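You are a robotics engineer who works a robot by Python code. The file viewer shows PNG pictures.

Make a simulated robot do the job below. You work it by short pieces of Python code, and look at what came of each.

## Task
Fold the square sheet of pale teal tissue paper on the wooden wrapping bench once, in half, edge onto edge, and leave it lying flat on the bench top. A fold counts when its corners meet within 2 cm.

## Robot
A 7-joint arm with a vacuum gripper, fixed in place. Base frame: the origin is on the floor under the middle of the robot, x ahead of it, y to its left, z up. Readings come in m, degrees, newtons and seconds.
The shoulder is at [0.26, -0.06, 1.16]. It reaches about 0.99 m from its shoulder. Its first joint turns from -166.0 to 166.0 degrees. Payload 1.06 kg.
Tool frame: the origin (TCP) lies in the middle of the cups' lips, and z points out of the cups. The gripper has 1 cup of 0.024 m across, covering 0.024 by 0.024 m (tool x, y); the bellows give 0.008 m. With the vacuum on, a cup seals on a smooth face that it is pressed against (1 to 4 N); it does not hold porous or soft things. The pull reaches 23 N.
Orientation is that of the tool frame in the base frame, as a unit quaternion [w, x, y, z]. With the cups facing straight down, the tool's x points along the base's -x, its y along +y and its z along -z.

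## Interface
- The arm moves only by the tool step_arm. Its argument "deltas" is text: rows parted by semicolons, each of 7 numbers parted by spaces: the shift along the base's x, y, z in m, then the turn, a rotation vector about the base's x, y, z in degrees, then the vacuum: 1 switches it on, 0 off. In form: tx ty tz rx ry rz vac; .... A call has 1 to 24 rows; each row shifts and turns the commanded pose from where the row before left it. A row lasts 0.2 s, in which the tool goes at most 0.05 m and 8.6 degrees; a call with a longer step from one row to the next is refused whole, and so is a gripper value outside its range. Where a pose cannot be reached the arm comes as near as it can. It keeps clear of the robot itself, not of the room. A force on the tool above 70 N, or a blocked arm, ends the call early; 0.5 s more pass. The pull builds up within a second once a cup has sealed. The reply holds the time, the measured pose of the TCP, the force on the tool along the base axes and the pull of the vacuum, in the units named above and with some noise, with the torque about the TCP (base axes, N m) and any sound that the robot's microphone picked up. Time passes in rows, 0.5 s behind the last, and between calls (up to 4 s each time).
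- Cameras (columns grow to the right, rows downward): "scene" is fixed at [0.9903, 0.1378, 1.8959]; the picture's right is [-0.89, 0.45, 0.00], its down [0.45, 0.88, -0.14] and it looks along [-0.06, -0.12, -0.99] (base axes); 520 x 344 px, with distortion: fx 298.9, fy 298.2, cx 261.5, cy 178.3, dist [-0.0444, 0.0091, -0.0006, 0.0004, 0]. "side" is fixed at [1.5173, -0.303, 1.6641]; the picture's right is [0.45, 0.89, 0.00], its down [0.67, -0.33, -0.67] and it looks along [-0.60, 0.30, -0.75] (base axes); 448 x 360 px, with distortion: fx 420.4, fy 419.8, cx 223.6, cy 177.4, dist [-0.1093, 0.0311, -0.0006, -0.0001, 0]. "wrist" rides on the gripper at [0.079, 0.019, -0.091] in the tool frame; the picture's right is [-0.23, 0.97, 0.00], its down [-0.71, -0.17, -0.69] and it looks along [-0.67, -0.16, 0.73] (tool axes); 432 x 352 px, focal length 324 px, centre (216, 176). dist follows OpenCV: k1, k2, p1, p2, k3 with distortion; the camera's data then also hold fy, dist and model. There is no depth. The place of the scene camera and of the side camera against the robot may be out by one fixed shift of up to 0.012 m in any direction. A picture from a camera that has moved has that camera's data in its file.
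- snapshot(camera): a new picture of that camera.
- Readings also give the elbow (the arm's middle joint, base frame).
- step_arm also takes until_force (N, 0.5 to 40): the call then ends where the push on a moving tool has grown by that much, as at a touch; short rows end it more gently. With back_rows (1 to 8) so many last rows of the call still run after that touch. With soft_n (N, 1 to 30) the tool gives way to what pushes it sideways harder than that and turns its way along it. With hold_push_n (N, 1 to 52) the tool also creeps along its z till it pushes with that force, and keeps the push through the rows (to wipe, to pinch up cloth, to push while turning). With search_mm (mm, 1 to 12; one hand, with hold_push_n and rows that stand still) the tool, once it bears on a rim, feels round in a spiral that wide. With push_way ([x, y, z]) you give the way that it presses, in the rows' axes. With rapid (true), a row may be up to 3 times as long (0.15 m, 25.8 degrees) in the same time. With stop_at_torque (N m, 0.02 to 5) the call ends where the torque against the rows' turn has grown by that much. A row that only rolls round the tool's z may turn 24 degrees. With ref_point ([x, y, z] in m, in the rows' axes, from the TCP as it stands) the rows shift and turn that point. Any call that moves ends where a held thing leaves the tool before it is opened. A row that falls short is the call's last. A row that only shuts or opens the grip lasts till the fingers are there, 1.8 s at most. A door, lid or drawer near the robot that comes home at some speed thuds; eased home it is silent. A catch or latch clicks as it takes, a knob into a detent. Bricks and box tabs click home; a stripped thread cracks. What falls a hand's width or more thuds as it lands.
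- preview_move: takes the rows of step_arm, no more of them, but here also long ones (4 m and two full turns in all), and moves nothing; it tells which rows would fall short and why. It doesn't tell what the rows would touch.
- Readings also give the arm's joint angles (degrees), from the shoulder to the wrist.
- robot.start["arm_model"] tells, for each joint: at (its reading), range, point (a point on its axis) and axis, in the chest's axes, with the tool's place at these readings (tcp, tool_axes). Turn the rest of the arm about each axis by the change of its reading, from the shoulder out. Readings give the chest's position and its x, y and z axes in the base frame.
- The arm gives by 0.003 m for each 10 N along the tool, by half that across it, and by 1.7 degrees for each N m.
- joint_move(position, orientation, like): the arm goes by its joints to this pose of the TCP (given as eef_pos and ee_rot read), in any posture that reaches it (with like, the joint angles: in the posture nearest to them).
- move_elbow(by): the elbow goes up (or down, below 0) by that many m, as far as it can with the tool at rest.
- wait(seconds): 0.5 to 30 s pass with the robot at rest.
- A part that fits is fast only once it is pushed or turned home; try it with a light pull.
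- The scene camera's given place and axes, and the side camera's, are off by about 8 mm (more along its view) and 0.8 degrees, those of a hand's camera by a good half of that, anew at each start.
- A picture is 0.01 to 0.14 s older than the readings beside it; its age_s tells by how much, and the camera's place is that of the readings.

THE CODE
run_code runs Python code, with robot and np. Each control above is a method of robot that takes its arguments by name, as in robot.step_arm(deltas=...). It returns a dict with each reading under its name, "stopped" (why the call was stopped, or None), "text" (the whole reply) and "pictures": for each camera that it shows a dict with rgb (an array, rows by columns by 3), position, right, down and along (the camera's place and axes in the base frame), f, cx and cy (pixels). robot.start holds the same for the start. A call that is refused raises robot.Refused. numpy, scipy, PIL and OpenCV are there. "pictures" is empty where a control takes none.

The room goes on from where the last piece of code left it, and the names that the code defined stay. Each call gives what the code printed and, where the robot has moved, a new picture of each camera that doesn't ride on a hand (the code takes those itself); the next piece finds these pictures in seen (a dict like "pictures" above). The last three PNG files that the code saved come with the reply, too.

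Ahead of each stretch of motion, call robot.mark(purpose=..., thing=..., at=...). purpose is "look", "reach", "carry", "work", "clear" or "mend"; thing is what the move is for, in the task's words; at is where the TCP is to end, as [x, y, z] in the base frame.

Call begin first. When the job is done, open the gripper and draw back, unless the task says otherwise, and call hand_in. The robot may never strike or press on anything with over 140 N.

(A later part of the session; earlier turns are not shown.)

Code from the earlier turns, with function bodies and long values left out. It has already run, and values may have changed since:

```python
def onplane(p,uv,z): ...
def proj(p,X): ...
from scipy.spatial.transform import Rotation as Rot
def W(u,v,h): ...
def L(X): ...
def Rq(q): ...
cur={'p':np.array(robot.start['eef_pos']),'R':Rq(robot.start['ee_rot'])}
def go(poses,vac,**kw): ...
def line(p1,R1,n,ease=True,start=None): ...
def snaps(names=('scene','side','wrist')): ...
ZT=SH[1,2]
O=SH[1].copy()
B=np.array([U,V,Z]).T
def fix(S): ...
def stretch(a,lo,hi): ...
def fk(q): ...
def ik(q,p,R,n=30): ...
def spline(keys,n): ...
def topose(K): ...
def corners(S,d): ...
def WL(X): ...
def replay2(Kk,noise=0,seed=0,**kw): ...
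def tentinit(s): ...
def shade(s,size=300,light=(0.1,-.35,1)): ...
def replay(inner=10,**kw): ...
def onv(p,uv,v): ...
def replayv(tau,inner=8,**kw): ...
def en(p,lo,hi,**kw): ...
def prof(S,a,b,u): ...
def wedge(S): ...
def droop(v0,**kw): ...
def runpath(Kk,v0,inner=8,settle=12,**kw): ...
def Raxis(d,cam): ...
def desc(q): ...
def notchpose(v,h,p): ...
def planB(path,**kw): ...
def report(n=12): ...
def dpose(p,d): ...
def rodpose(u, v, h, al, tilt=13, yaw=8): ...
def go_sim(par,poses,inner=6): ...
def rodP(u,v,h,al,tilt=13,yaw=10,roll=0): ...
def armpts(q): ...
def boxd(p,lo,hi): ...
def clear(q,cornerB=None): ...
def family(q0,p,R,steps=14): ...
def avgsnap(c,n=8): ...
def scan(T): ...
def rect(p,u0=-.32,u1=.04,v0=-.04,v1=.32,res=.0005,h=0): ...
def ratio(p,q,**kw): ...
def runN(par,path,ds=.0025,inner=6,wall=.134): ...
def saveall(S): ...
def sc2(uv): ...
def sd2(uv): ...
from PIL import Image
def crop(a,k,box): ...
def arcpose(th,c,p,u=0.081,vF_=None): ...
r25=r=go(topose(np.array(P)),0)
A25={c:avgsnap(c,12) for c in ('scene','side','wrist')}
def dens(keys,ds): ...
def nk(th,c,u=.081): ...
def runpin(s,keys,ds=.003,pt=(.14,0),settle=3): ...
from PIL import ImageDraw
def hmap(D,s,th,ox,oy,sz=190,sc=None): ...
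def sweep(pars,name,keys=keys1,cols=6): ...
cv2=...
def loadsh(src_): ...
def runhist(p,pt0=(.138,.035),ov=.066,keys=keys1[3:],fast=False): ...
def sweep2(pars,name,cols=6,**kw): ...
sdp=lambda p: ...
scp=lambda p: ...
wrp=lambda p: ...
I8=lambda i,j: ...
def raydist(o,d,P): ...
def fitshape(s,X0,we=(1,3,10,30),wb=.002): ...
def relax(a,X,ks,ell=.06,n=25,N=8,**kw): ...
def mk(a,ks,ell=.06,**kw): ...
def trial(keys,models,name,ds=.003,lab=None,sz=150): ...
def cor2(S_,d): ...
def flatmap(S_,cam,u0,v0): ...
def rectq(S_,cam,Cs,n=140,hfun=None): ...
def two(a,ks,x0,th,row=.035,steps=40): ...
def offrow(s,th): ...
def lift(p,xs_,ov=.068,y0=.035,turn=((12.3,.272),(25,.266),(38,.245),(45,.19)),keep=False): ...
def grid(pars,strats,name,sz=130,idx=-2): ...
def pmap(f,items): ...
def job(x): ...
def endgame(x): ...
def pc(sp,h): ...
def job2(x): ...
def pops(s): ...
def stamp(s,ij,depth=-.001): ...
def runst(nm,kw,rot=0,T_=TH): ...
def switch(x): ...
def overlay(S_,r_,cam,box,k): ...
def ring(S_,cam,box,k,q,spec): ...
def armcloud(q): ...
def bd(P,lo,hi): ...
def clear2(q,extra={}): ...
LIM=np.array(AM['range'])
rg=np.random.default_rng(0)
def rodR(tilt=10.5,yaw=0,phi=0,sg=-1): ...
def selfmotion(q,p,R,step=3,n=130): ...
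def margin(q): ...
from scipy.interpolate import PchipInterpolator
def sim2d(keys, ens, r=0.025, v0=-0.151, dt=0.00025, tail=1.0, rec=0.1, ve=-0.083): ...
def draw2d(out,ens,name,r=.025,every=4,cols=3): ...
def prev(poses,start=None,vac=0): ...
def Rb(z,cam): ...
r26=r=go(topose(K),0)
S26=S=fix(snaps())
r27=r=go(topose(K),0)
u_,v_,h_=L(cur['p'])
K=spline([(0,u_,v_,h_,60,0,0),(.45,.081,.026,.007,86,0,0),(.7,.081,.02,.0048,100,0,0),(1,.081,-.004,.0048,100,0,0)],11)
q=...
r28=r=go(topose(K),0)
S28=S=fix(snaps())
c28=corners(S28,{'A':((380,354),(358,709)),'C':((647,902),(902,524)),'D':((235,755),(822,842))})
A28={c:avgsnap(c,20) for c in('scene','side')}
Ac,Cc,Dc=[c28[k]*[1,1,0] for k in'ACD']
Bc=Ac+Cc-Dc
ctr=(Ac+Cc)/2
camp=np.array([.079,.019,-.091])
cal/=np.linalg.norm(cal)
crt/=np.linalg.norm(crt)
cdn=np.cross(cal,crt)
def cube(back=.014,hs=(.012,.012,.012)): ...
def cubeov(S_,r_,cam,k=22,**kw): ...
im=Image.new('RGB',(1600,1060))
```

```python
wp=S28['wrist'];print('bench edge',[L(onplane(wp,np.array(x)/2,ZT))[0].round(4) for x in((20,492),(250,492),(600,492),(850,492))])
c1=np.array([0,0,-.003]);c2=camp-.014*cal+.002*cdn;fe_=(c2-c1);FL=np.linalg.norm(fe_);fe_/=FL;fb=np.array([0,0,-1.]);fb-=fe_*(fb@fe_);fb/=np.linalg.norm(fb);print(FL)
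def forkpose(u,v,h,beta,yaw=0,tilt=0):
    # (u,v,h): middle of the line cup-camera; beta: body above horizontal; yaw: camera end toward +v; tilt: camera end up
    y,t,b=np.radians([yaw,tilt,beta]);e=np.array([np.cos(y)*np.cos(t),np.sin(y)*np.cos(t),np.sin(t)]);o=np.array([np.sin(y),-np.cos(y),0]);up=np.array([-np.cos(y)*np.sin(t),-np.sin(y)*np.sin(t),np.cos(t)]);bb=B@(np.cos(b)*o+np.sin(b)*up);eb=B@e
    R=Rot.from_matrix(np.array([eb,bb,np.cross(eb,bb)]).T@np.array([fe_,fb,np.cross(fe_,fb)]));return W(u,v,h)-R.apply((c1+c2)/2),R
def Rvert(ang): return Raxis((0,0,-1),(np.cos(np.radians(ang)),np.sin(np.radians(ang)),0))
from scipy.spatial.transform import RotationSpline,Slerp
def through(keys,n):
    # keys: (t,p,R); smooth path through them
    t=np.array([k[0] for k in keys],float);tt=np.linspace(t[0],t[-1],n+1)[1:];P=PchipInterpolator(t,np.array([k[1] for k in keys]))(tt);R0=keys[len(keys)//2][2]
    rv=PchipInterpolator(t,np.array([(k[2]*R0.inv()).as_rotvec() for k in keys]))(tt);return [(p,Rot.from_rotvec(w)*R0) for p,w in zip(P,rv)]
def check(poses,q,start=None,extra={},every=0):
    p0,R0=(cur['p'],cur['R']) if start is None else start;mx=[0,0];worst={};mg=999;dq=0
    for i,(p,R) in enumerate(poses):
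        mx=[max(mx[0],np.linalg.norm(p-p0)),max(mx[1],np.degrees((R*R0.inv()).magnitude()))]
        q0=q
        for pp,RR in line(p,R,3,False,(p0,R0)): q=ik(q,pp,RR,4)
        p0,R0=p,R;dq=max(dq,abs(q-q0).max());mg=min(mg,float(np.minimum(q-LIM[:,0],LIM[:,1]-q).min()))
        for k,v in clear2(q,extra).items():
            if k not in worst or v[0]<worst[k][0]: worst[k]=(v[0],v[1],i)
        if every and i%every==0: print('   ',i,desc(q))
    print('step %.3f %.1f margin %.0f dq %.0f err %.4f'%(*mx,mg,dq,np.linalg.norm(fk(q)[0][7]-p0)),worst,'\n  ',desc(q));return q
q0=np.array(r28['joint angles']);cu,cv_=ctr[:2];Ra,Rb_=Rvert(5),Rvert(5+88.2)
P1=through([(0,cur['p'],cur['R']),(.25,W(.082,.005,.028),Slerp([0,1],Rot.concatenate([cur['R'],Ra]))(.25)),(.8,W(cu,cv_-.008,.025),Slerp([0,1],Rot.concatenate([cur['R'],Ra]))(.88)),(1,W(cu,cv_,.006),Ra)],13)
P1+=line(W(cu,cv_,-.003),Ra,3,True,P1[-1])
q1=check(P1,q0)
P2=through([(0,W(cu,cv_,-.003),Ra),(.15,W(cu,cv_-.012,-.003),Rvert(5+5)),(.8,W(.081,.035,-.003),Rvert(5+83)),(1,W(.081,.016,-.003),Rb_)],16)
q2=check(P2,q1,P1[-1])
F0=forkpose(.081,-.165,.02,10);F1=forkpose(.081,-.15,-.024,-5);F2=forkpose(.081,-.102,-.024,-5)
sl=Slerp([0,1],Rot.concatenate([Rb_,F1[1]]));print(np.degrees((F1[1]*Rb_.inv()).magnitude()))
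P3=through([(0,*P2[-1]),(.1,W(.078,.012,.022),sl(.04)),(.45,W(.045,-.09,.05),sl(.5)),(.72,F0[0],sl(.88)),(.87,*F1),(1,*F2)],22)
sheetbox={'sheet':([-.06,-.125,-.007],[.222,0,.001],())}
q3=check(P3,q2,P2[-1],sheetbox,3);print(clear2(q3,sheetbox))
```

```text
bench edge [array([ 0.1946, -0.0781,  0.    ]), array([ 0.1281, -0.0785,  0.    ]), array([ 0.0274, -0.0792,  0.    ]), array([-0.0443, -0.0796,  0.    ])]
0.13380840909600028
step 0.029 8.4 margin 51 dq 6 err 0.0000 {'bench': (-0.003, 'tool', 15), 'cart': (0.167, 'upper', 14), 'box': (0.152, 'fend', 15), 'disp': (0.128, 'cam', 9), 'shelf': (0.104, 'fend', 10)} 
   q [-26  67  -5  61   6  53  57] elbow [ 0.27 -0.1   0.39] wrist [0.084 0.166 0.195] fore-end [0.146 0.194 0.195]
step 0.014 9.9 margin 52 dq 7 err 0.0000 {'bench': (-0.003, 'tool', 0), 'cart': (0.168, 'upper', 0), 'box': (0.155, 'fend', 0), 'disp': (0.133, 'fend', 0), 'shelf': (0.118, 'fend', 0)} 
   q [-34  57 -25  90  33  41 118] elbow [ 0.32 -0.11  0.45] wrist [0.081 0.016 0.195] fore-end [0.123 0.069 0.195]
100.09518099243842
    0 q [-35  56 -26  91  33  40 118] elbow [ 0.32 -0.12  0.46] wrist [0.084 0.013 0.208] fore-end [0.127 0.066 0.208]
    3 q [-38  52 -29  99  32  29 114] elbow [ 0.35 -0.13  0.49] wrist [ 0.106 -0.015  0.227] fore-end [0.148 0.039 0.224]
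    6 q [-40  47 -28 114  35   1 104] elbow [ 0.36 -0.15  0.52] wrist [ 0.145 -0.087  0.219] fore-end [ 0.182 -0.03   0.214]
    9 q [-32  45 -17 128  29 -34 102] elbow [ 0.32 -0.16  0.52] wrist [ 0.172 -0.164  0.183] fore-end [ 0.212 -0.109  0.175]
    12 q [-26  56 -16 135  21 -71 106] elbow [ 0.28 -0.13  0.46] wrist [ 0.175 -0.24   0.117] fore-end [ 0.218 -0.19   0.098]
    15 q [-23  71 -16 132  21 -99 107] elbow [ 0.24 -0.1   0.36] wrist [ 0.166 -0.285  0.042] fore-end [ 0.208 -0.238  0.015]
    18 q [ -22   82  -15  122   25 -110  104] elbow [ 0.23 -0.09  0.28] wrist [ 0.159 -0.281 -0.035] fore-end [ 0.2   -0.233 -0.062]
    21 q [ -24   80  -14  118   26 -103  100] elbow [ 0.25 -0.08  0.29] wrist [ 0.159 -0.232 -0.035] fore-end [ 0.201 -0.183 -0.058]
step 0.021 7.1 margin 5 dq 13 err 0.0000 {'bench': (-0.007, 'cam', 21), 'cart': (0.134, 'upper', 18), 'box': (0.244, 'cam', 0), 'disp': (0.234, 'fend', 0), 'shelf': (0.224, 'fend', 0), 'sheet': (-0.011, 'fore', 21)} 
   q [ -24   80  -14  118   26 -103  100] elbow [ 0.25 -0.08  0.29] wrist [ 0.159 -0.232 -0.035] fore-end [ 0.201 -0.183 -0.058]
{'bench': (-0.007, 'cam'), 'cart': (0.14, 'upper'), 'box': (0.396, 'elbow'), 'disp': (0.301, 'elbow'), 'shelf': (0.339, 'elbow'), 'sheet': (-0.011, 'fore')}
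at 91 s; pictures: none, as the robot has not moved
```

```python
_ac=armcloud
def armcloud(q):
    out=_ac(q);pts,ax,R=fk(q);P=cube(hs=(.0115,.0115,.0115))+.002*cdn;out['cam']=((pts[7]+R.apply(P)-O)@B,0);return out
for uc in (.08,.02):
  for beta in (-5,):
    p,R=forkpose(uc,-.102,-.024,beta);sb={'sheet':([uc-.141,-.125,-.007],[uc+.141,0,.001],('tool','cam','stalk'))};seen_=set()
    for i in range(10):
        q=ik(rg.uniform(LIM[:,0],LIM[:,1]),p,R,40)
        if np.linalg.norm(fk(q)[0][7]-p)>1e-4: continue
        for q in selfmotion(q,p,R,6,70):
            key=(q[5]>0,int(q[2]//12))
            if margin(q)>0 and abs(q[2])<100 and q[1]>0 and key not in seen_:
                seen_.add(key);c=clear2(q,sb);print(uc,beta,desc(q),c['bench'],c['cart'],c['sheet'])
```

```text
0.08 -5 q [  10   75   19  123   -3 -110   61] elbow [ 0.08 -0.22  0.33] wrist [ 0.158 -0.232 -0.035] fore-end [ 0.202 -0.185 -0.013] (0.006, 'cam') (0.151, 'upper') (0.006, 'fend')
0.08 -5 q [   1   74   10  122    5 -110   72] elbow [ 0.12 -0.18  0.33] wrist [ 0.158 -0.232 -0.035] fore-end [ 0.204 -0.182 -0.025] (0.006, 'cam') (0.152, 'upper') (0.007, 'fend')
0.08 -5 q [ -11   76   -1  120   15 -108   85] elbow [ 0.18 -0.13  0.32] wrist [ 0.158 -0.232 -0.035] fore-end [ 0.203 -0.181 -0.041] (0.006, 'cam') (0.149, 'upper') (0.001, 'fore')
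0.08 -5 q [ -23   79  -12  118   25 -104   98] elbow [ 0.24 -0.09  0.3 ] wrist [ 0.158 -0.232 -0.035] fore-end [ 0.201 -0.183 -0.056] (0.006, 'cam') (0.141, 'upper') (-0.01, 'fore')
0.08 -5 q [-37  87 -26 116  36 -95 114] elbow [ 0.33 -0.06  0.24] wrist [ 0.158 -0.232 -0.035] fore-end [ 0.194 -0.188 -0.073] (0.006, 'cam') (0.125, 'upper') (-0.022, 'fore')
0.08 -5 q [-50  98 -38 114  46 -84 129] elbow [ 0.42 -0.06  0.17] wrist [ 0.158 -0.232 -0.035] fore-end [ 0.186 -0.196 -0.086] (-0.004, 'elbow') (0.088, 'upper') (-0.005, 'fore')
0.08 -5 q [-62 112 -49 113  54 -69 143] elbow [ 0.49 -0.1   0.08] wrist [ 0.158 -0.232 -0.035] fore-end [ 0.177 -0.206 -0.096] (-0.047, 'elbow') (0.011, 'upper') (0.023, 'ej')
0.02 -5 q [ 71 116  69 123 -38 -60  -6] elbow [ 0.06 -0.6   0.06] wrist [ 0.098 -0.232 -0.035] fore-end [ 0.104 -0.231  0.032] (0.006, 'cam') (0.018, 'upper') (0.023, 'ej')
0.02 -5 q [ 61 101  60 123 -36 -74  10] elbow [ 0.01 -0.54  0.16] wrist [ 0.098 -0.232 -0.035] fore-end [ 0.116 -0.217  0.029] (0.006, 'cam') (0.075, 'upper') (0.023, 'ej')
0.02 -5 q [ 45  86  46 121 -28 -89  29] elbow [-0.01 -0.44  0.26] wrist [ 0.098 -0.232 -0.035] fore-end [ 0.129 -0.202  0.017] (0.006, 'cam') (0.129, 'upper') (0.023, 'ej')
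0.02 -5 q [  70  118   57  107  125   58 -165] elbow [ 0.07 -0.59  0.05] wrist [ 0.098 -0.232 -0.035] fore-end [ 0.076 -0.251 -0.097] (0.006, 'cam') (0.006, 'upper') (0.023, 'ej')
0.02 -5 q [  60  103   46  107  132   73 -151] elbow [ 0.01 -0.54  0.14] wrist [ 0.098 -0.232 -0.035] fore-end [ 0.067 -0.262 -0.088] (0.006, 'cam') (0.064, 'upper') (0.023, 'ej')
0.02 -5 q [  51   92   36  109  139   83 -139] elbow [-0.01 -0.49  0.21] wrist [ 0.098 -0.232 -0.035] fore-end [ 0.061 -0.269 -0.079] (0.006, 'cam') (0.108, 'upper') (0.023, 'ej')
0.02 -5 q [  38   82   22  110  149   92 -124] elbow [-0.01 -0.4   0.28] wrist [ 0.098 -0.232 -0.035] fore-end [ 0.056 -0.277 -0.064] (0.006, 'cam') (0.135, 'upper') (0.023, 'ej')
0.02 -5 q [ -22   81  -39  119 -163   98  -58] elbow [ 0.22 -0.1   0.29] wrist [ 0.098 -0.232 -0.035] fore-end [ 0.066 -0.272  0.01 ] (0.006, 'cam') (0.14, 'upper') (0.023, 'ej')
0.02 -5 q [ -34   89  -49  121 -155   92  -45] elbow [ 0.29 -0.07  0.24] wrist [ 0.098 -0.232 -0.035] fore-end [ 0.074 -0.263  0.02 ] (0.006, 'cam') (0.125, 'upper') (0.023, 'ej')
0.02 -5 q [ -46  101  -60  122 -147   81  -29] elbow [ 0.38 -0.07  0.16] wrist [ 0.098 -0.232 -0.035] fore-end [ 0.086 -0.251  0.029] (0.006, 'cam') (0.088, 'upper') (0.023, 'ej')
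at 91 s; pictures: none, as the robot has not moved
```

```python
p,R=forkpose(.08,-.102,-.024,-5);sb={'sheet':([-.061,-.125,-.007],[.221,0,.001],('tool','cam','stalk'))}
qq=ik([10,75,19,123,-3,-110,61],p,R)
for st_ in(5,-5):
    for q in selfmotion(qq,p,R,st_,22)[::3]:
        if q[2]>15: c=clear2(q,sb);print(desc(q),c['bench'],c['cart'],c['sheet'])
Rmid=lambda pit,yaw,cam: Raxis((-np.sin(np.radians(yaw))*np.cos(np.radians(pit)),np.cos(np.radians(yaw))*np.cos(np.radians(pit)),-np.sin(np.radians(pit))),cam)
for yaw1,yaw2 in((0,20),(10,25),(15,30),(20,35),(-10,15)):
    P3=through([(0,*P2[-1]),(.1,W(.078,.012,.022),Rmid(86,yaw1,(0,1,0))),(.35,W(.055,-.05,.045),Rmid(58,yaw1,(.4,1,.3))),(.55,W(.035,-.125,.045),Rmid(30,yaw2,(1,.8,.3))),(.72,F0[0],forkpose(0,0,0,14)[1]),(.87,*forkpose(.081,-.15,-.024,-2)),(1,*F2)],24)
    print(yaw1,yaw2,end=' ');q3=check(P3,q2,P2[-1],sb)
```

```text
q [   8   75   16  123   -1 -110   64] elbow [ 0.09 -0.21  0.33] wrist [ 0.158 -0.232 -0.035] fore-end [ 0.203 -0.184 -0.016] (0.006, 'cam') (0.152, 'upper') (0.007, 'fend')
q [  13   75   21  124   -5 -110   58] elbow [ 0.07 -0.24  0.33] wrist [ 0.158 -0.232 -0.035] fore-end [ 0.201 -0.186 -0.01 ] (0.006, 'cam') (0.15, 'upper') (0.007, 'fend')
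q [  21   77   28  125  -11 -108   50] elbow [ 0.04 -0.28  0.32] wrist [ 0.158 -0.232 -0.035] fore-end [ 0.199 -0.189 -0.001] (0.006, 'cam') (0.147, 'upper') (0.01, 'fend')
q [  28   80   34  126  -18 -106   41] elbow [ 0.02 -0.33  0.3 ] wrist [ 0.158 -0.232 -0.035] fore-end [ 0.195 -0.194  0.008] (0.006, 'cam') (0.142, 'upper') (0.018, 'fend')
q [  36   84   40  127  -23 -102   33] elbow [-0.   -0.38  0.28] wrist [ 0.158 -0.232 -0.035] fore-end [ 0.191 -0.2    0.015] (0.006, 'cam') (0.134, 'upper') (0.023, 'ej')
q [ 43  88  46 128 -28 -97  24] elbow [-0.01 -0.42  0.24] wrist [ 0.158 -0.232 -0.035] fore-end [ 0.186 -0.206  0.021] (0.006, 'cam') (0.124, 'upper') (0.023, 'ej')
q [ 50  94  51 128 -32 -92  16] elbow [-0.01 -0.47  0.21] wrist [ 0.158 -0.232 -0.035] fore-end [ 0.181 -0.212  0.026] (0.006, 'cam') (0.107, 'upper') (0.023, 'ej')
q [ 57 101  56 129 -36 -85   9] elbow [ 0.   -0.52  0.16] wrist [ 0.158 -0.232 -0.035] fore-end [ 0.175 -0.218  0.029] (0.006, 'cam') (0.078, 'upper') (0.023, 'ej')
q [ 63 108  61 129 -38 -78   1] elbow [ 0.02 -0.55  0.11] wrist [ 0.158 -0.232 -0.035] fore-end [ 0.17  -0.225  0.031] (0.006, 'cam') (0.047, 'upper') (0.023, 'ej')
0 20 step 0.020 11.8 margin 7 dq 21 err 0.0000 {'bench': (0.006, 'cam', 23), 'cart': (0.05, 'upper', 23), 'box': (0.254, 'cam', 0), 'disp': (0.237, 'fend', 0), 'shelf': (0.226, 'fend', 0), 'sheet': (0.023, 'ej', 23)} 
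   q [ 62 107  60 129 -38 -79   2] elbow [ 0.02 -0.55  0.12] wrist [ 0.159 -0.232 -0.035] fore-end [ 0.171 -0.224  0.031]
10 25 step 0.020 10.8 margin 7 dq 17 err 0.0000 {'bench': (0.006, 'cam', 23), 'cart': (0.109, 'upper', 23), 'box': (0.254, 'cam', 0), 'disp': (0.237, 'fend', 0), 'shelf': (0.226, 'fend', 0), 'sheet': (0.023, 'ej', 23)} 
   q [ 49  93  51 128 -32 -93  17] elbow [-0.01 -0.47  0.21] wrist [ 0.159 -0.232 -0.035] fore-end [ 0.183 -0.211  0.025]
15 30 step 0.020 9.9 margin 7 dq 17 err 0.0000 {'bench': (0.006, 'cam', 23), 'cart': (0.128, 'upper', 23), 'box': (0.254, 'cam', 0), 'disp': (0.237, 'fend', 0), 'shelf': (0.226, 'fend', 0), 'sheet': (0.023, 'ej', 23)} 
   q [ 41  87  44 128 -27 -99  27] elbow [-0.01 -0.41  0.25] wrist [ 0.159 -0.232 -0.035] fore-end [ 0.189 -0.204  0.019]
20 35 step 0.020 9.2 margin 7 dq 16 err 0.0000 {'bench': (0.006, 'cam', 23), 'cart': (0.138, 'upper', 23), 'box': (0.253, 'cam', 0), 'disp': (0.237, 'fend', 0), 'shelf': (0.226, 'fend', 0), 'sheet': (0.023, 'ej', 23)} 
   q [  32   82   37  127  -20 -104   37] elbow [ 0.01 -0.35  0.29] wrist [ 0.159 -0.232 -0.035] fore-end [ 0.194 -0.197  0.011]
-10 15 step 0.020 13.1 margin -6 dq 28 err 0.0000 {'bench': (0.006, 'cam', 23), 'cart': (-0.013, 'upper', 23), 'box': (0.254, 'cam', 0), 'disp': (0.238, 'fend', 0), 'shelf': (0.226, 'fend', 0), 'sheet': (0.023, 'ej', 23)} 
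   q [ 75 124  68 130 -40 -62 -16] elbow [ 0.1  -0.6   0.01] wrist [ 0.159 -0.232 -0.035] fore-end [ 0.158 -0.24   0.032]
at 91 s; pictures: none, as the robot has not moved
```

```python
robot.mark(purpose='reach',thing='sheet of tissue paper',at=[float(x) for x in P1[-1][0]])
r29=r=go(P1,0)
if not r['stopped'] and 0.8<r['contact_force'][2]<7:
    P2=through([(0,W(cu,cv_,-.003),Ra),(.15,W(cu,cv_-.012,-.003),Rvert(5+6)),(.85,W(.081,.03,-.003),Rvert(5+83)),(1,W(.081,.016,-.003),Rb_)],18)
    check(P2,np.array(r['joint angles']))
    robot.mark(purpose='carry',thing='sheet of tissue paper',at=[float(x) for x in P2[-1][0]])
    r30=r=go(P2,0)
S30=S=fix(snaps());saveall(S)
```

```text
t 94.3 L [ 0.0833  0.1652 -0.0029] z [-0.004 -0.003 -1.   ] F [-0.2, 1.3, 1.6] pull 0.0 stop None q [-26.2, 66.6, -5.1, 61.0, 5.6, 52.7, 57.3]
step 0.012 7.7 margin 52 dq 5 err 0.0000 {'bench': (-0.003, 'tool', 0), 'cart': (0.168, 'upper', 0), 'box': (0.155, 'fend', 0), 'disp': (0.133, 'fend', 0), 'shelf': (0.117, 'fend', 0)} 
   q [-34  57 -25  90  33  41 118] elbow [ 0.32 -0.11  0.45] wrist [0.081 0.016 0.195] fore-end [0.123 0.069 0.195]
t 98.2 L [ 0.0794  0.0182 -0.0043] z [ 0.008  0.002 -1.   ] F [0.3, 0.3, 2.5] pull 0.1 stop None q [-33.6, 57.3, -24.7, 89.4, 33.1, 40.8, 118.4]
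at 98 s; pictures: scene, side, wrist.png, scene.png, side.png
```

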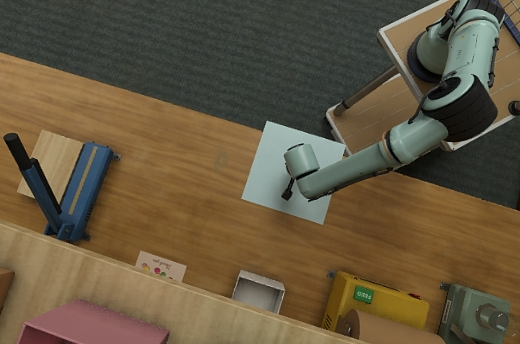

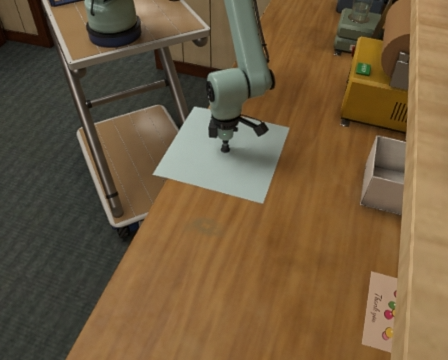

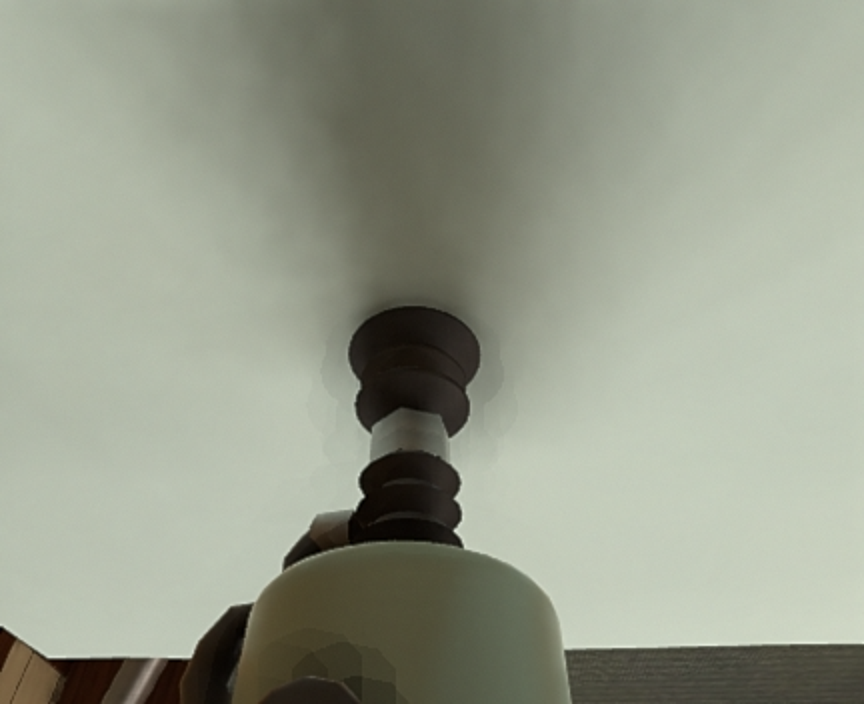

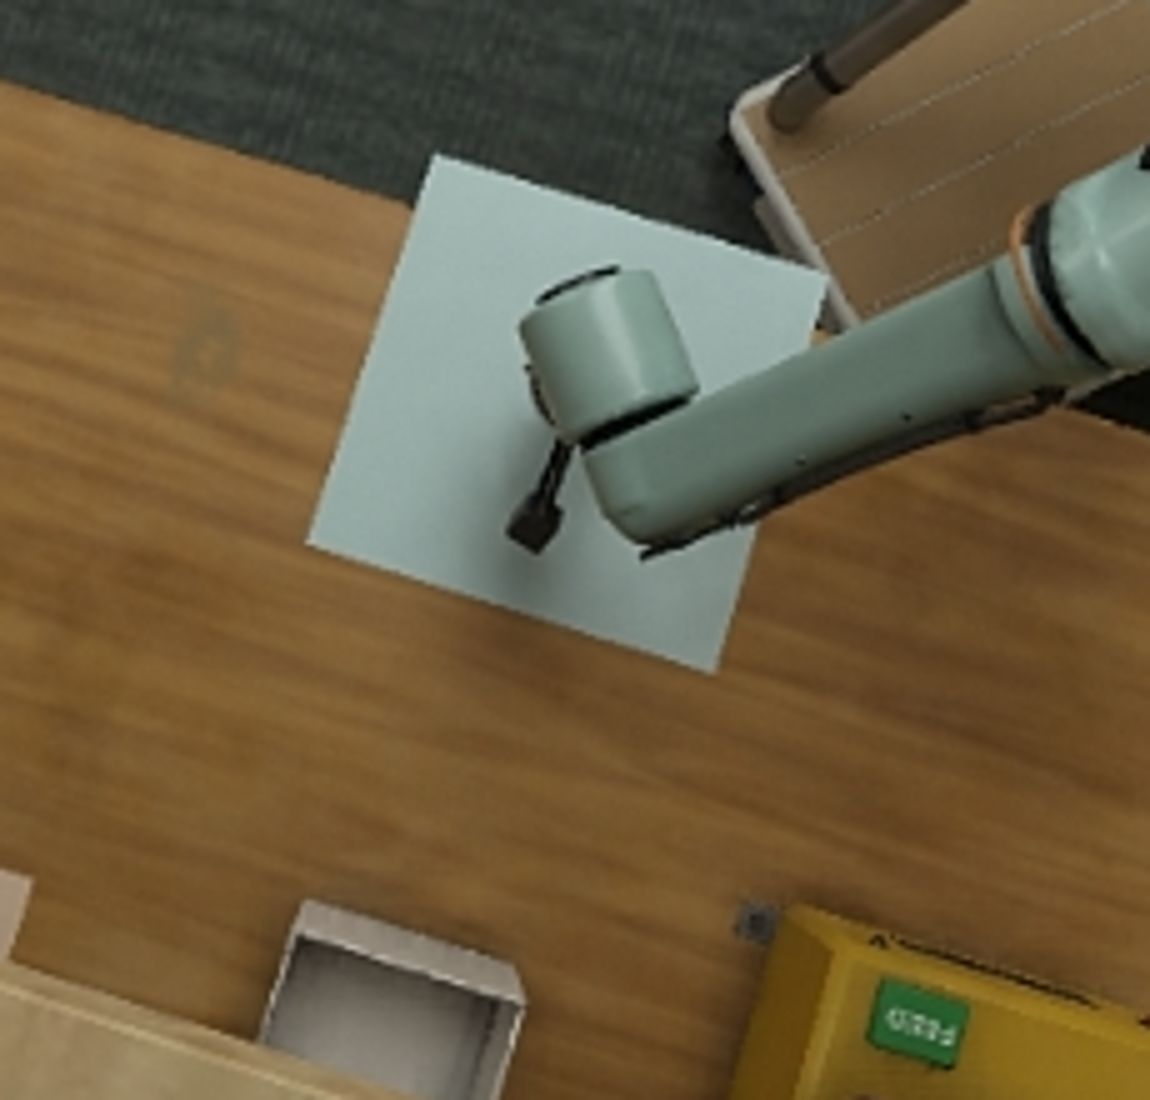

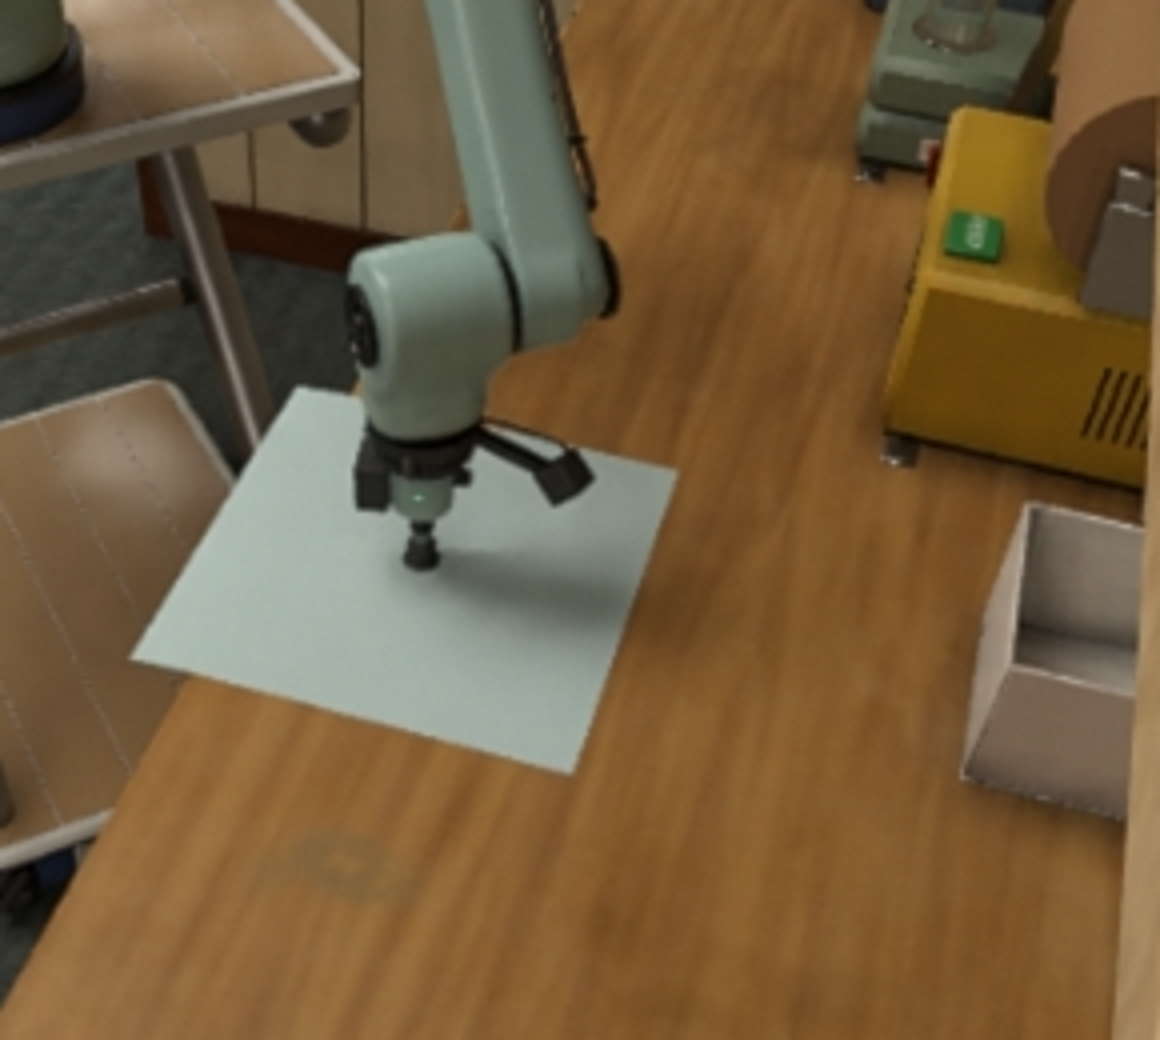

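```python
c30=corners(S30,{'A':((436,153),(130,658)),'B':((829,274),(298,387)),'C':((716,673),(679,470)),'D':((305,543),(573,773))})
uc=float(np.mean([c30[k][0] for k in 'ABCD']));vn=float((c30['A'][1]+c30['B'][1])/2);print(uc,vn)
sb={'sheet':([uc-.141,vn-.001,-.009],[uc+.141,0,.001],())}
F0=forkpose(uc,-.168,.018,14);F2=forkpose(uc,-.108,-.027,-5)
P3=through([(0,cur['p'],cur['R']),(.1,W(.078,.012,.022),Rmid(86,15,(0,1,0))),(.38,W(.055,-.05,.045),Rmid(58,15,(.4,1,.3))),(.6,W(.035,-.125,.045),Rmid(30,30,(1,.8,.3))),(.76,*F0),(.89,*forkpose(uc,-.15,-.026,-1)),(1,*F2)],24)
q3=check(P3,np.array(r30['joint angles']),None,sb,3)
print([round(float(np.degrees((b[1]*a[1].inv()).magnitude())),1) for a,b in zip(P3[:-1],P3[1:])])
print(prev(P3)['text'])
```

```text
A [-0.0585 -0.1252 -0.0045] [0.0004 0.0004]
B [ 0.2212 -0.1241 -0.0047] [0.0011 0.0011]
C [ 0.2218  0.1563 -0.0026] [0.0004 0.0004]
D [-0.0605  0.1563  0.0009] [0.0004 0.0004]
0.08098506495864737 -0.12462513203507394
    0 q [-33  56 -25  91  33  40 116] elbow [ 0.32 -0.12  0.46] wrist [0.081 0.011 0.207] fore-end [0.123 0.064 0.208]
    3 q [-30  50 -21  97  36  31 105] elbow [ 0.3  -0.15  0.5 ] wrist [ 0.082 -0.025  0.226] fore-end [0.118 0.032 0.233]
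    6 q [-12  42  -3 107  44  14  77] elbow [ 0.24 -0.21  0.54] wrist [ 0.081 -0.098  0.226] fore-end [ 0.099 -0.036  0.248]
    9 q [ 27  45  38 117  41 -10  49] elbow [ 0.11 -0.35  0.53] wrist [ 0.086 -0.173  0.205] fore-end [ 0.085 -0.117  0.244]
    12 q [ 47  56  55 132  14 -39  43] elbow [ 0.05 -0.45  0.48] wrist [ 0.11  -0.247  0.166] fore-end [ 0.126 -0.2    0.212]
    15 q [ 48  63  50 140  -2 -69  30] elbow [ 0.02 -0.46  0.43] wrist [ 0.139 -0.29   0.112] fore-end [ 0.163 -0.247  0.159]
    18 q [ 44  75  42 138 -16 -95  21] elbow [-0.   -0.43  0.34] wrist [ 0.161 -0.293  0.029] fore-end [ 0.187 -0.255  0.078]
    21 q [  44   85   41  132  -28 -100   27] elbow [-0.01 -0.43  0.27] wrist [ 0.159 -0.273 -0.032] fore-end [ 0.189 -0.242  0.021]
step 0.019 10.3 margin 7 dq 15 err 0.0000 {'bench': (0.009, 'tool', 0), 'cart': (0.127, 'upper', 23), 'box': (0.254, 'cam', 0), 'disp': (0.237, 'fend', 0), 'shelf': (0.226, 'fend', 0), 'sheet': (0.006, 'cam', 22)} 
   q [ 41  87  44 128 -27 -99  27] elbow [-0.01 -0.41  0.25] wrist [ 0.159 -0.238 -0.038] fore-end [ 0.189 -0.209  0.016]
[2.3, 3.0, 4.2, 5.1, 5.7, 5.9, 5.9, 5.7, 6.1, 7.5, 8.4, 8.6, 8.2, 8.0, 10.3, 10.3, 7.3, 4.4, 5.8, 5.1, 2.5, 1.8, 0.8]
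every row is in reach
at 98 s; pictures: scene, side
```

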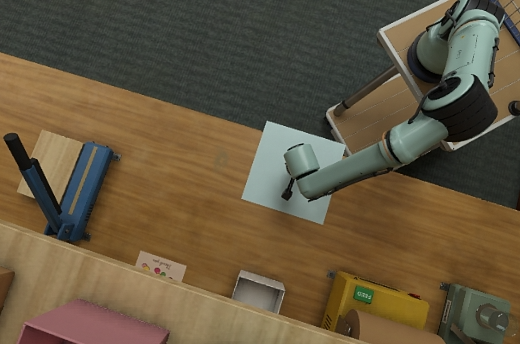

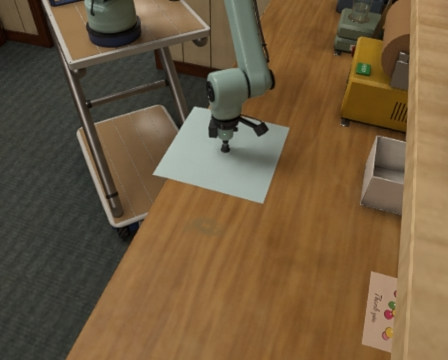

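```python
def retime(keys,n,dp=.018,da=7.,ease=.35):
    Pd=[(keys[0][1],keys[0][2])]+through(keys,400);w=np.array([np.hypot(np.linalg.norm(b[0]-a[0])/dp,np.degrees((b[1]*a[1].inv()).magnitude())/da) for a,b in zip(Pd[:-1],Pd[1:])]);s=np.r_[0,np.cumsum(w)];s/=s[-1]
    sp=np.minimum(1,ease+(1-ease)*np.minimum(np.arange(n),np.arange(n)[::-1])/2);t=np.cumsum(sp)/sp.sum()
    return [Pd[min(400,int(np.searchsorted(s,x-1e-9)))] for x in t[:-1]]+[Pd[-1]]
F1=forkpose(uc,-.145,-.027,-3)
P3=retime([(0,cur['p'],cur['R']),(.1,W(.078,.012,.022),Rmid(86,15,(0,1,0))),(.38,W(.055,-.05,.045),Rmid(58,15,(.4,1,.3))),(.6,W(.035,-.125,.045),Rmid(30,30,(1,.8,.3))),(.8,*F0),(.93,*forkpose(uc,-.16,-.02,1)),(1,*F1)],22)
q3=check(P3,np.array(r30['joint angles']),None,sb)
robot.mark(purpose='reach',thing='sheet of tissue paper',at=[float(x) for x in forkpose(uc,-.103,-.027,-5)[0]])
r31=r=go(P3,0);print(clear2(np.array(r['joint angles']),sb))
S31=S=fix(snaps());saveall(S)
```

```text
step 0.017 7.6 margin 6 dq 17 err 0.0000 {'bench': (0.005, 'tool', 0), 'cart': (0.131, 'upper', 21), 'box': (0.252, 'cam', 0), 'disp': (0.235, 'fend', 0), 'shelf': (0.225, 'fend', 0), 'sheet': (0.005, 'tool', 0)} 
   q [  44   85   41  132  -29 -100   27] elbow [-0.01 -0.44  0.26] wrist [ 0.159 -0.275 -0.034] fore-end [ 0.189 -0.245  0.019]
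t 103.6 L [ 0.0123 -0.1422 -0.0276] z [-0.743  0.668  0.028] F [0.1, 0.1, 0.7] pull 0.0 stop None q [49.0, 88.4, 44.3, 132.4, -31.6, -96.1, 22.0]
{'bench': (0.049, 'cam'), 'cart': (0.123, 'upper'), 'box': (0.505, 'cam'), 'disp': (0.433, 'cam'), 'shelf': (0.553, 'cam'), 'sheet': (0.009, 'cam')}
at 104 s; pictures: scene, side, wrist.png, scene.png, side.png
```

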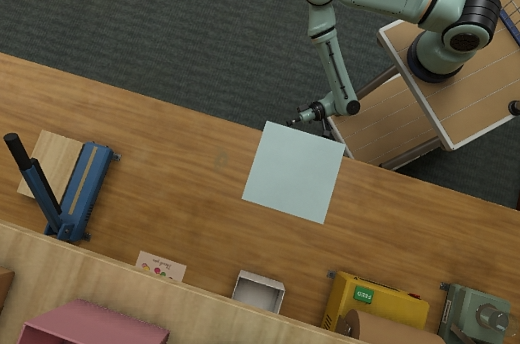

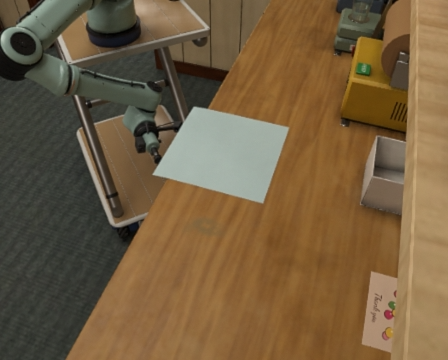

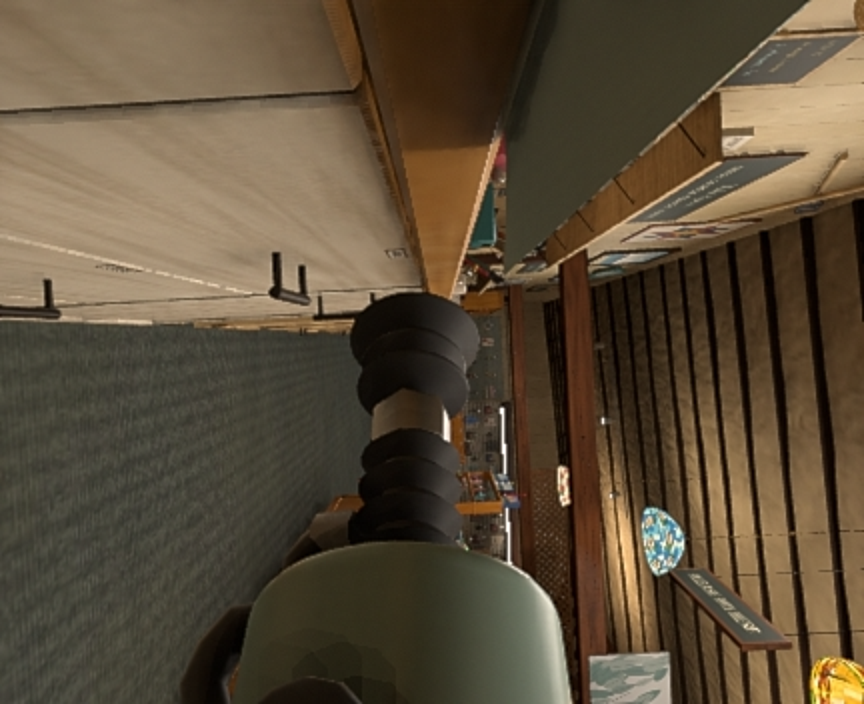

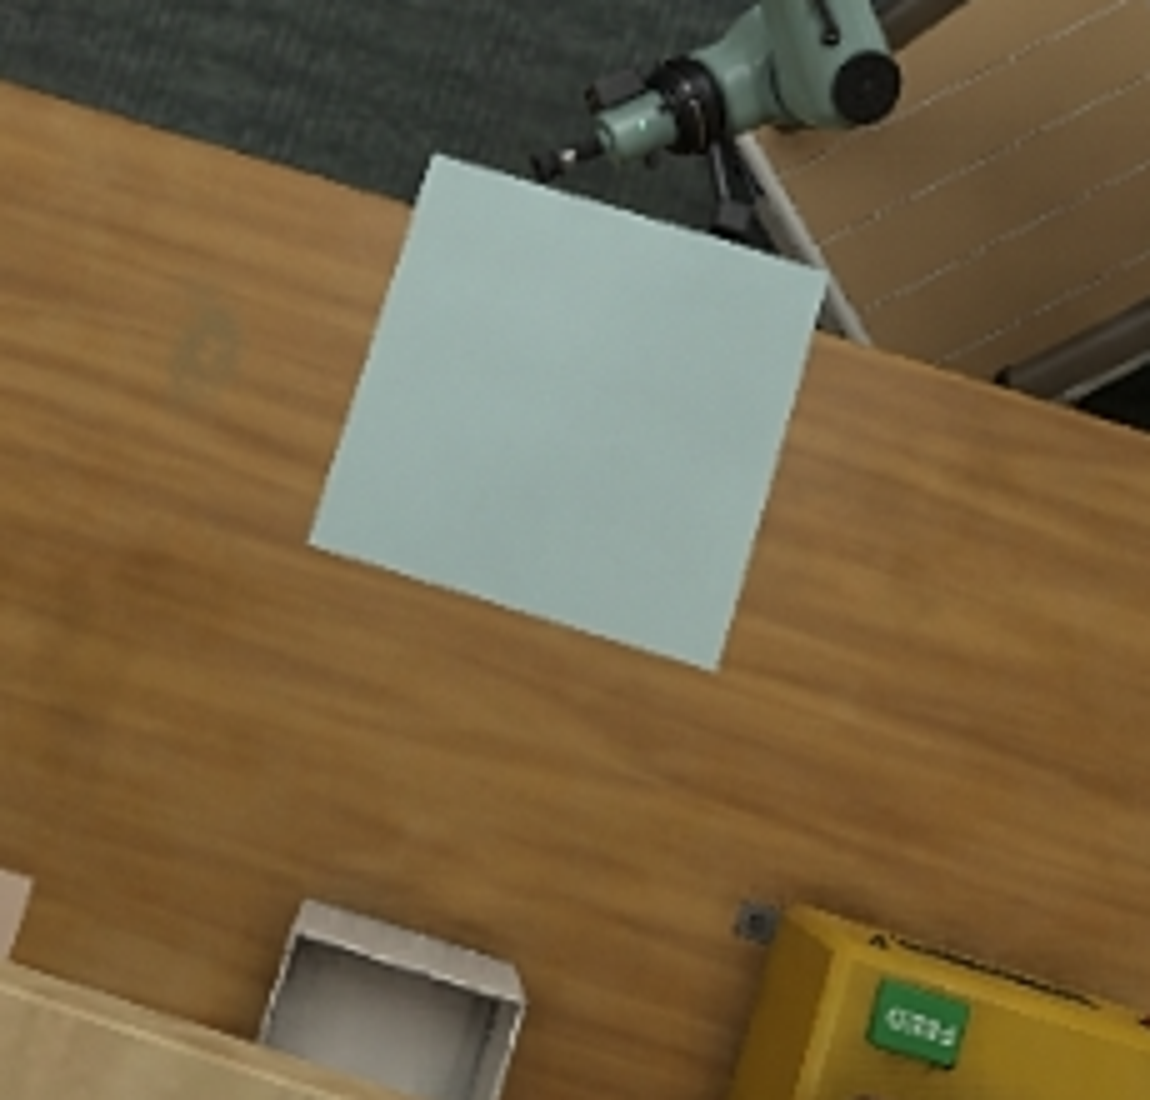

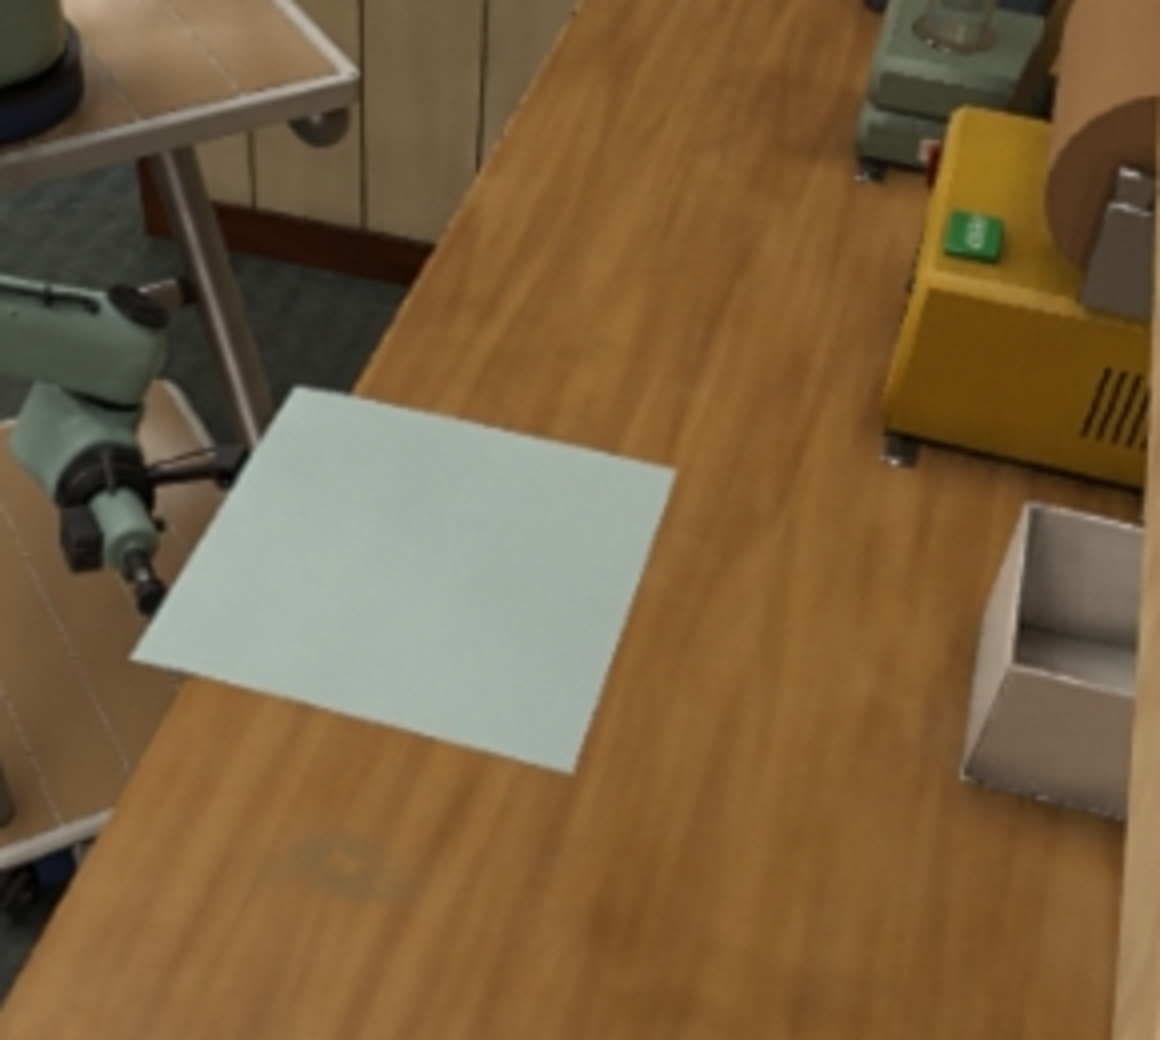

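```python
wp=S31['wrist'];print('cam',L(np.array(wp['position'])).round(4))
print('top edge',[L(onplane(wp,np.array(x)/2,ZT))[0].round(4) for x in((540,10),(515,100),(497,160),(480,220))])
print('sheet edge',[L(onplane(wp,np.array(x)/2,ZT-.004))[0].round(4) for x in((805,3),(700,93),(600,185),(510,262))])
A31={c:avgsnap(c,25) for c in('scene','side')}
im=Image.new('L',(1200,600))
for j,cam in enumerate(('scene','side')):
    g=rectq(A31,cam,[c30[k]*[1,1,0] for k in 'ABCD']);m=np.ones_like(g);m[:4]=0;m[-4:]=0;m[:,:4]=0;m[:,-4:]=0;bl=lambda s_:cv2.GaussianBlur(g*m,(0,0),s_)/np.maximum(cv2.GaussianBlur(m,(0,0),s_),1e-3)
    I_=Image.fromarray(stretch((bl(2.5)-bl(14))*m,-2.5,2.5)).resize((576,576),Image.BICUBIC);D=ImageDraw.Draw(I_)
    for a in range(9):
        for b in range(9): D.ellipse([a*72-1,b*72-1,a*72+1,b*72+1],fill=255)
    im.paste(I_,(600*j,0))
im.save('a.png')
def fpath(keys,n): return [forkpose(*k) for k in spline(keys,n)]
P4=fpath([(0,uc,-.145,-.027,-3),(.3,uc,-.106,-.025,-5),(.42,uc,-.103,-.014,-5),(.8,uc,-.102,.016,-4),(1,uc,-.095,.035,0)],16)
check(P4,np.array(r31['joint angles']),None,{},4)
```

```text
cam [ 0.1356 -0.1425 -0.0203]
top edge [array([ 0.022 , -0.0868,  0.    ]), array([-0.0163, -0.0883,  0.    ]), array([-0.0646, -0.089 ,  0.    ]), array([-0.1522, -0.0914,  0.    ])]
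sheet edge [array([ 0.1075, -0.1291, -0.004 ]), array([ 0.0964, -0.1288, -0.004 ]), array([ 0.0721, -0.1285, -0.004 ]), array([-0.0084, -0.1266, -0.004 ])]
    0 q [ 48  89  45 131 -31 -96  22] elbow [-0.01 -0.46  0.24] wrist [ 0.159 -0.263 -0.035] fore-end [ 0.186 -0.237  0.022]
    4 q [ 46  90  48 128 -30 -96  22] elbow [-0.01 -0.44  0.23] wrist [ 0.159 -0.235 -0.036] fore-end [ 0.185 -0.211  0.022]
    8 q [ 46  88  50 130 -28 -95  21] elbow [-0.01 -0.45  0.25] wrist [ 0.159 -0.232 -0.014] fore-end [ 0.185 -0.209  0.045]
    12 q [ 46  86  52 132 -24 -95  20] elbow [-0.01 -0.45  0.27] wrist [ 0.159 -0.232  0.008] fore-end [ 0.184 -0.208  0.067]
step 0.012 1.6 margin 14 dq 3 err 0.0000 {'bench': (0.007, 'cam', 6), 'cart': (0.119, 'upper', 3), 'box': (0.455, 'cam', 15), 'disp': (0.386, 'cam', 15), 'shelf': (0.479, 'cam', 15)} 
   q [ 46  82  55 133 -18 -93  17] elbow [-0.01 -0.44  0.29] wrist [ 0.159 -0.225  0.035] fore-end [ 0.183 -0.199  0.093]
at 104 s; pictures: a.png
```

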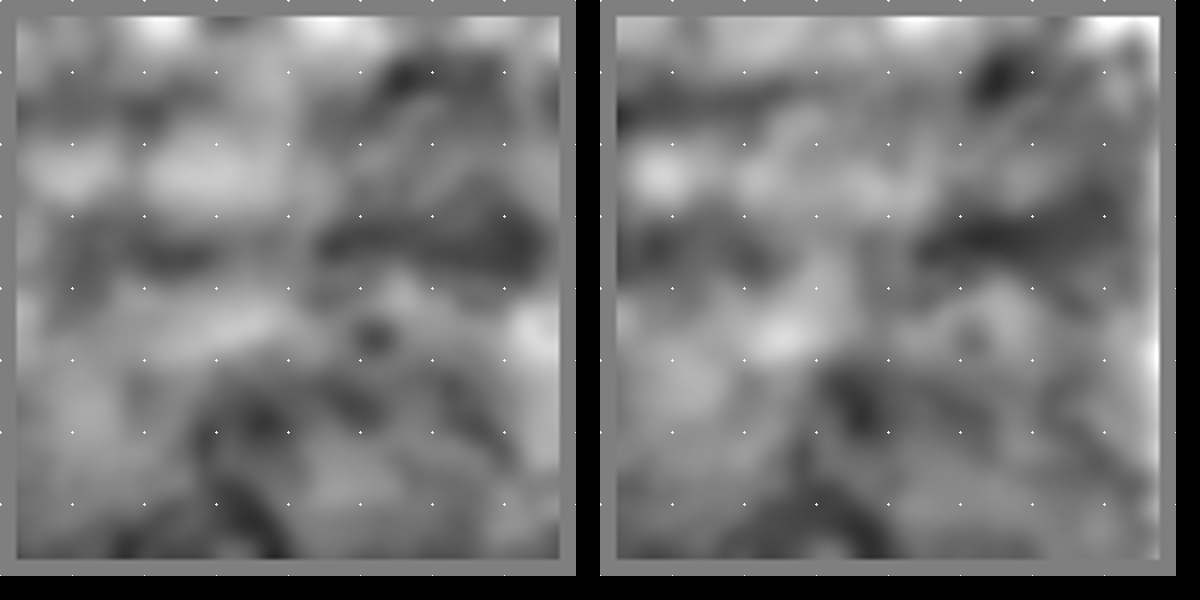

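```python
P4=fpath([(0,uc,-.145,-.027,-3),(.3,uc,-.108,-.025,-5),(.42,uc,-.105,-.014,-5),(.8,uc,-.104,.016,-4),(1,uc,-.095,.035,0)],16)
robot.mark(purpose='work',thing='sheet of tissue paper',at=[float(x) for x in P4[-1][0]])
r32=r=go(P4,0)
S32=S=fix(snaps());saveall(S)
```

```text
t 107.1 L [ 0.0133 -0.0931  0.0344] z [-0.743  0.67  -0.008] F [0.3, -0.5, 0.2] pull 0.0 stop None q [45.8, 82.0, 54.7, 133.2, -17.6, -92.8, 17.7]
at 107 s; pictures: scene, side, wrist.png, scene.png, side.png
```

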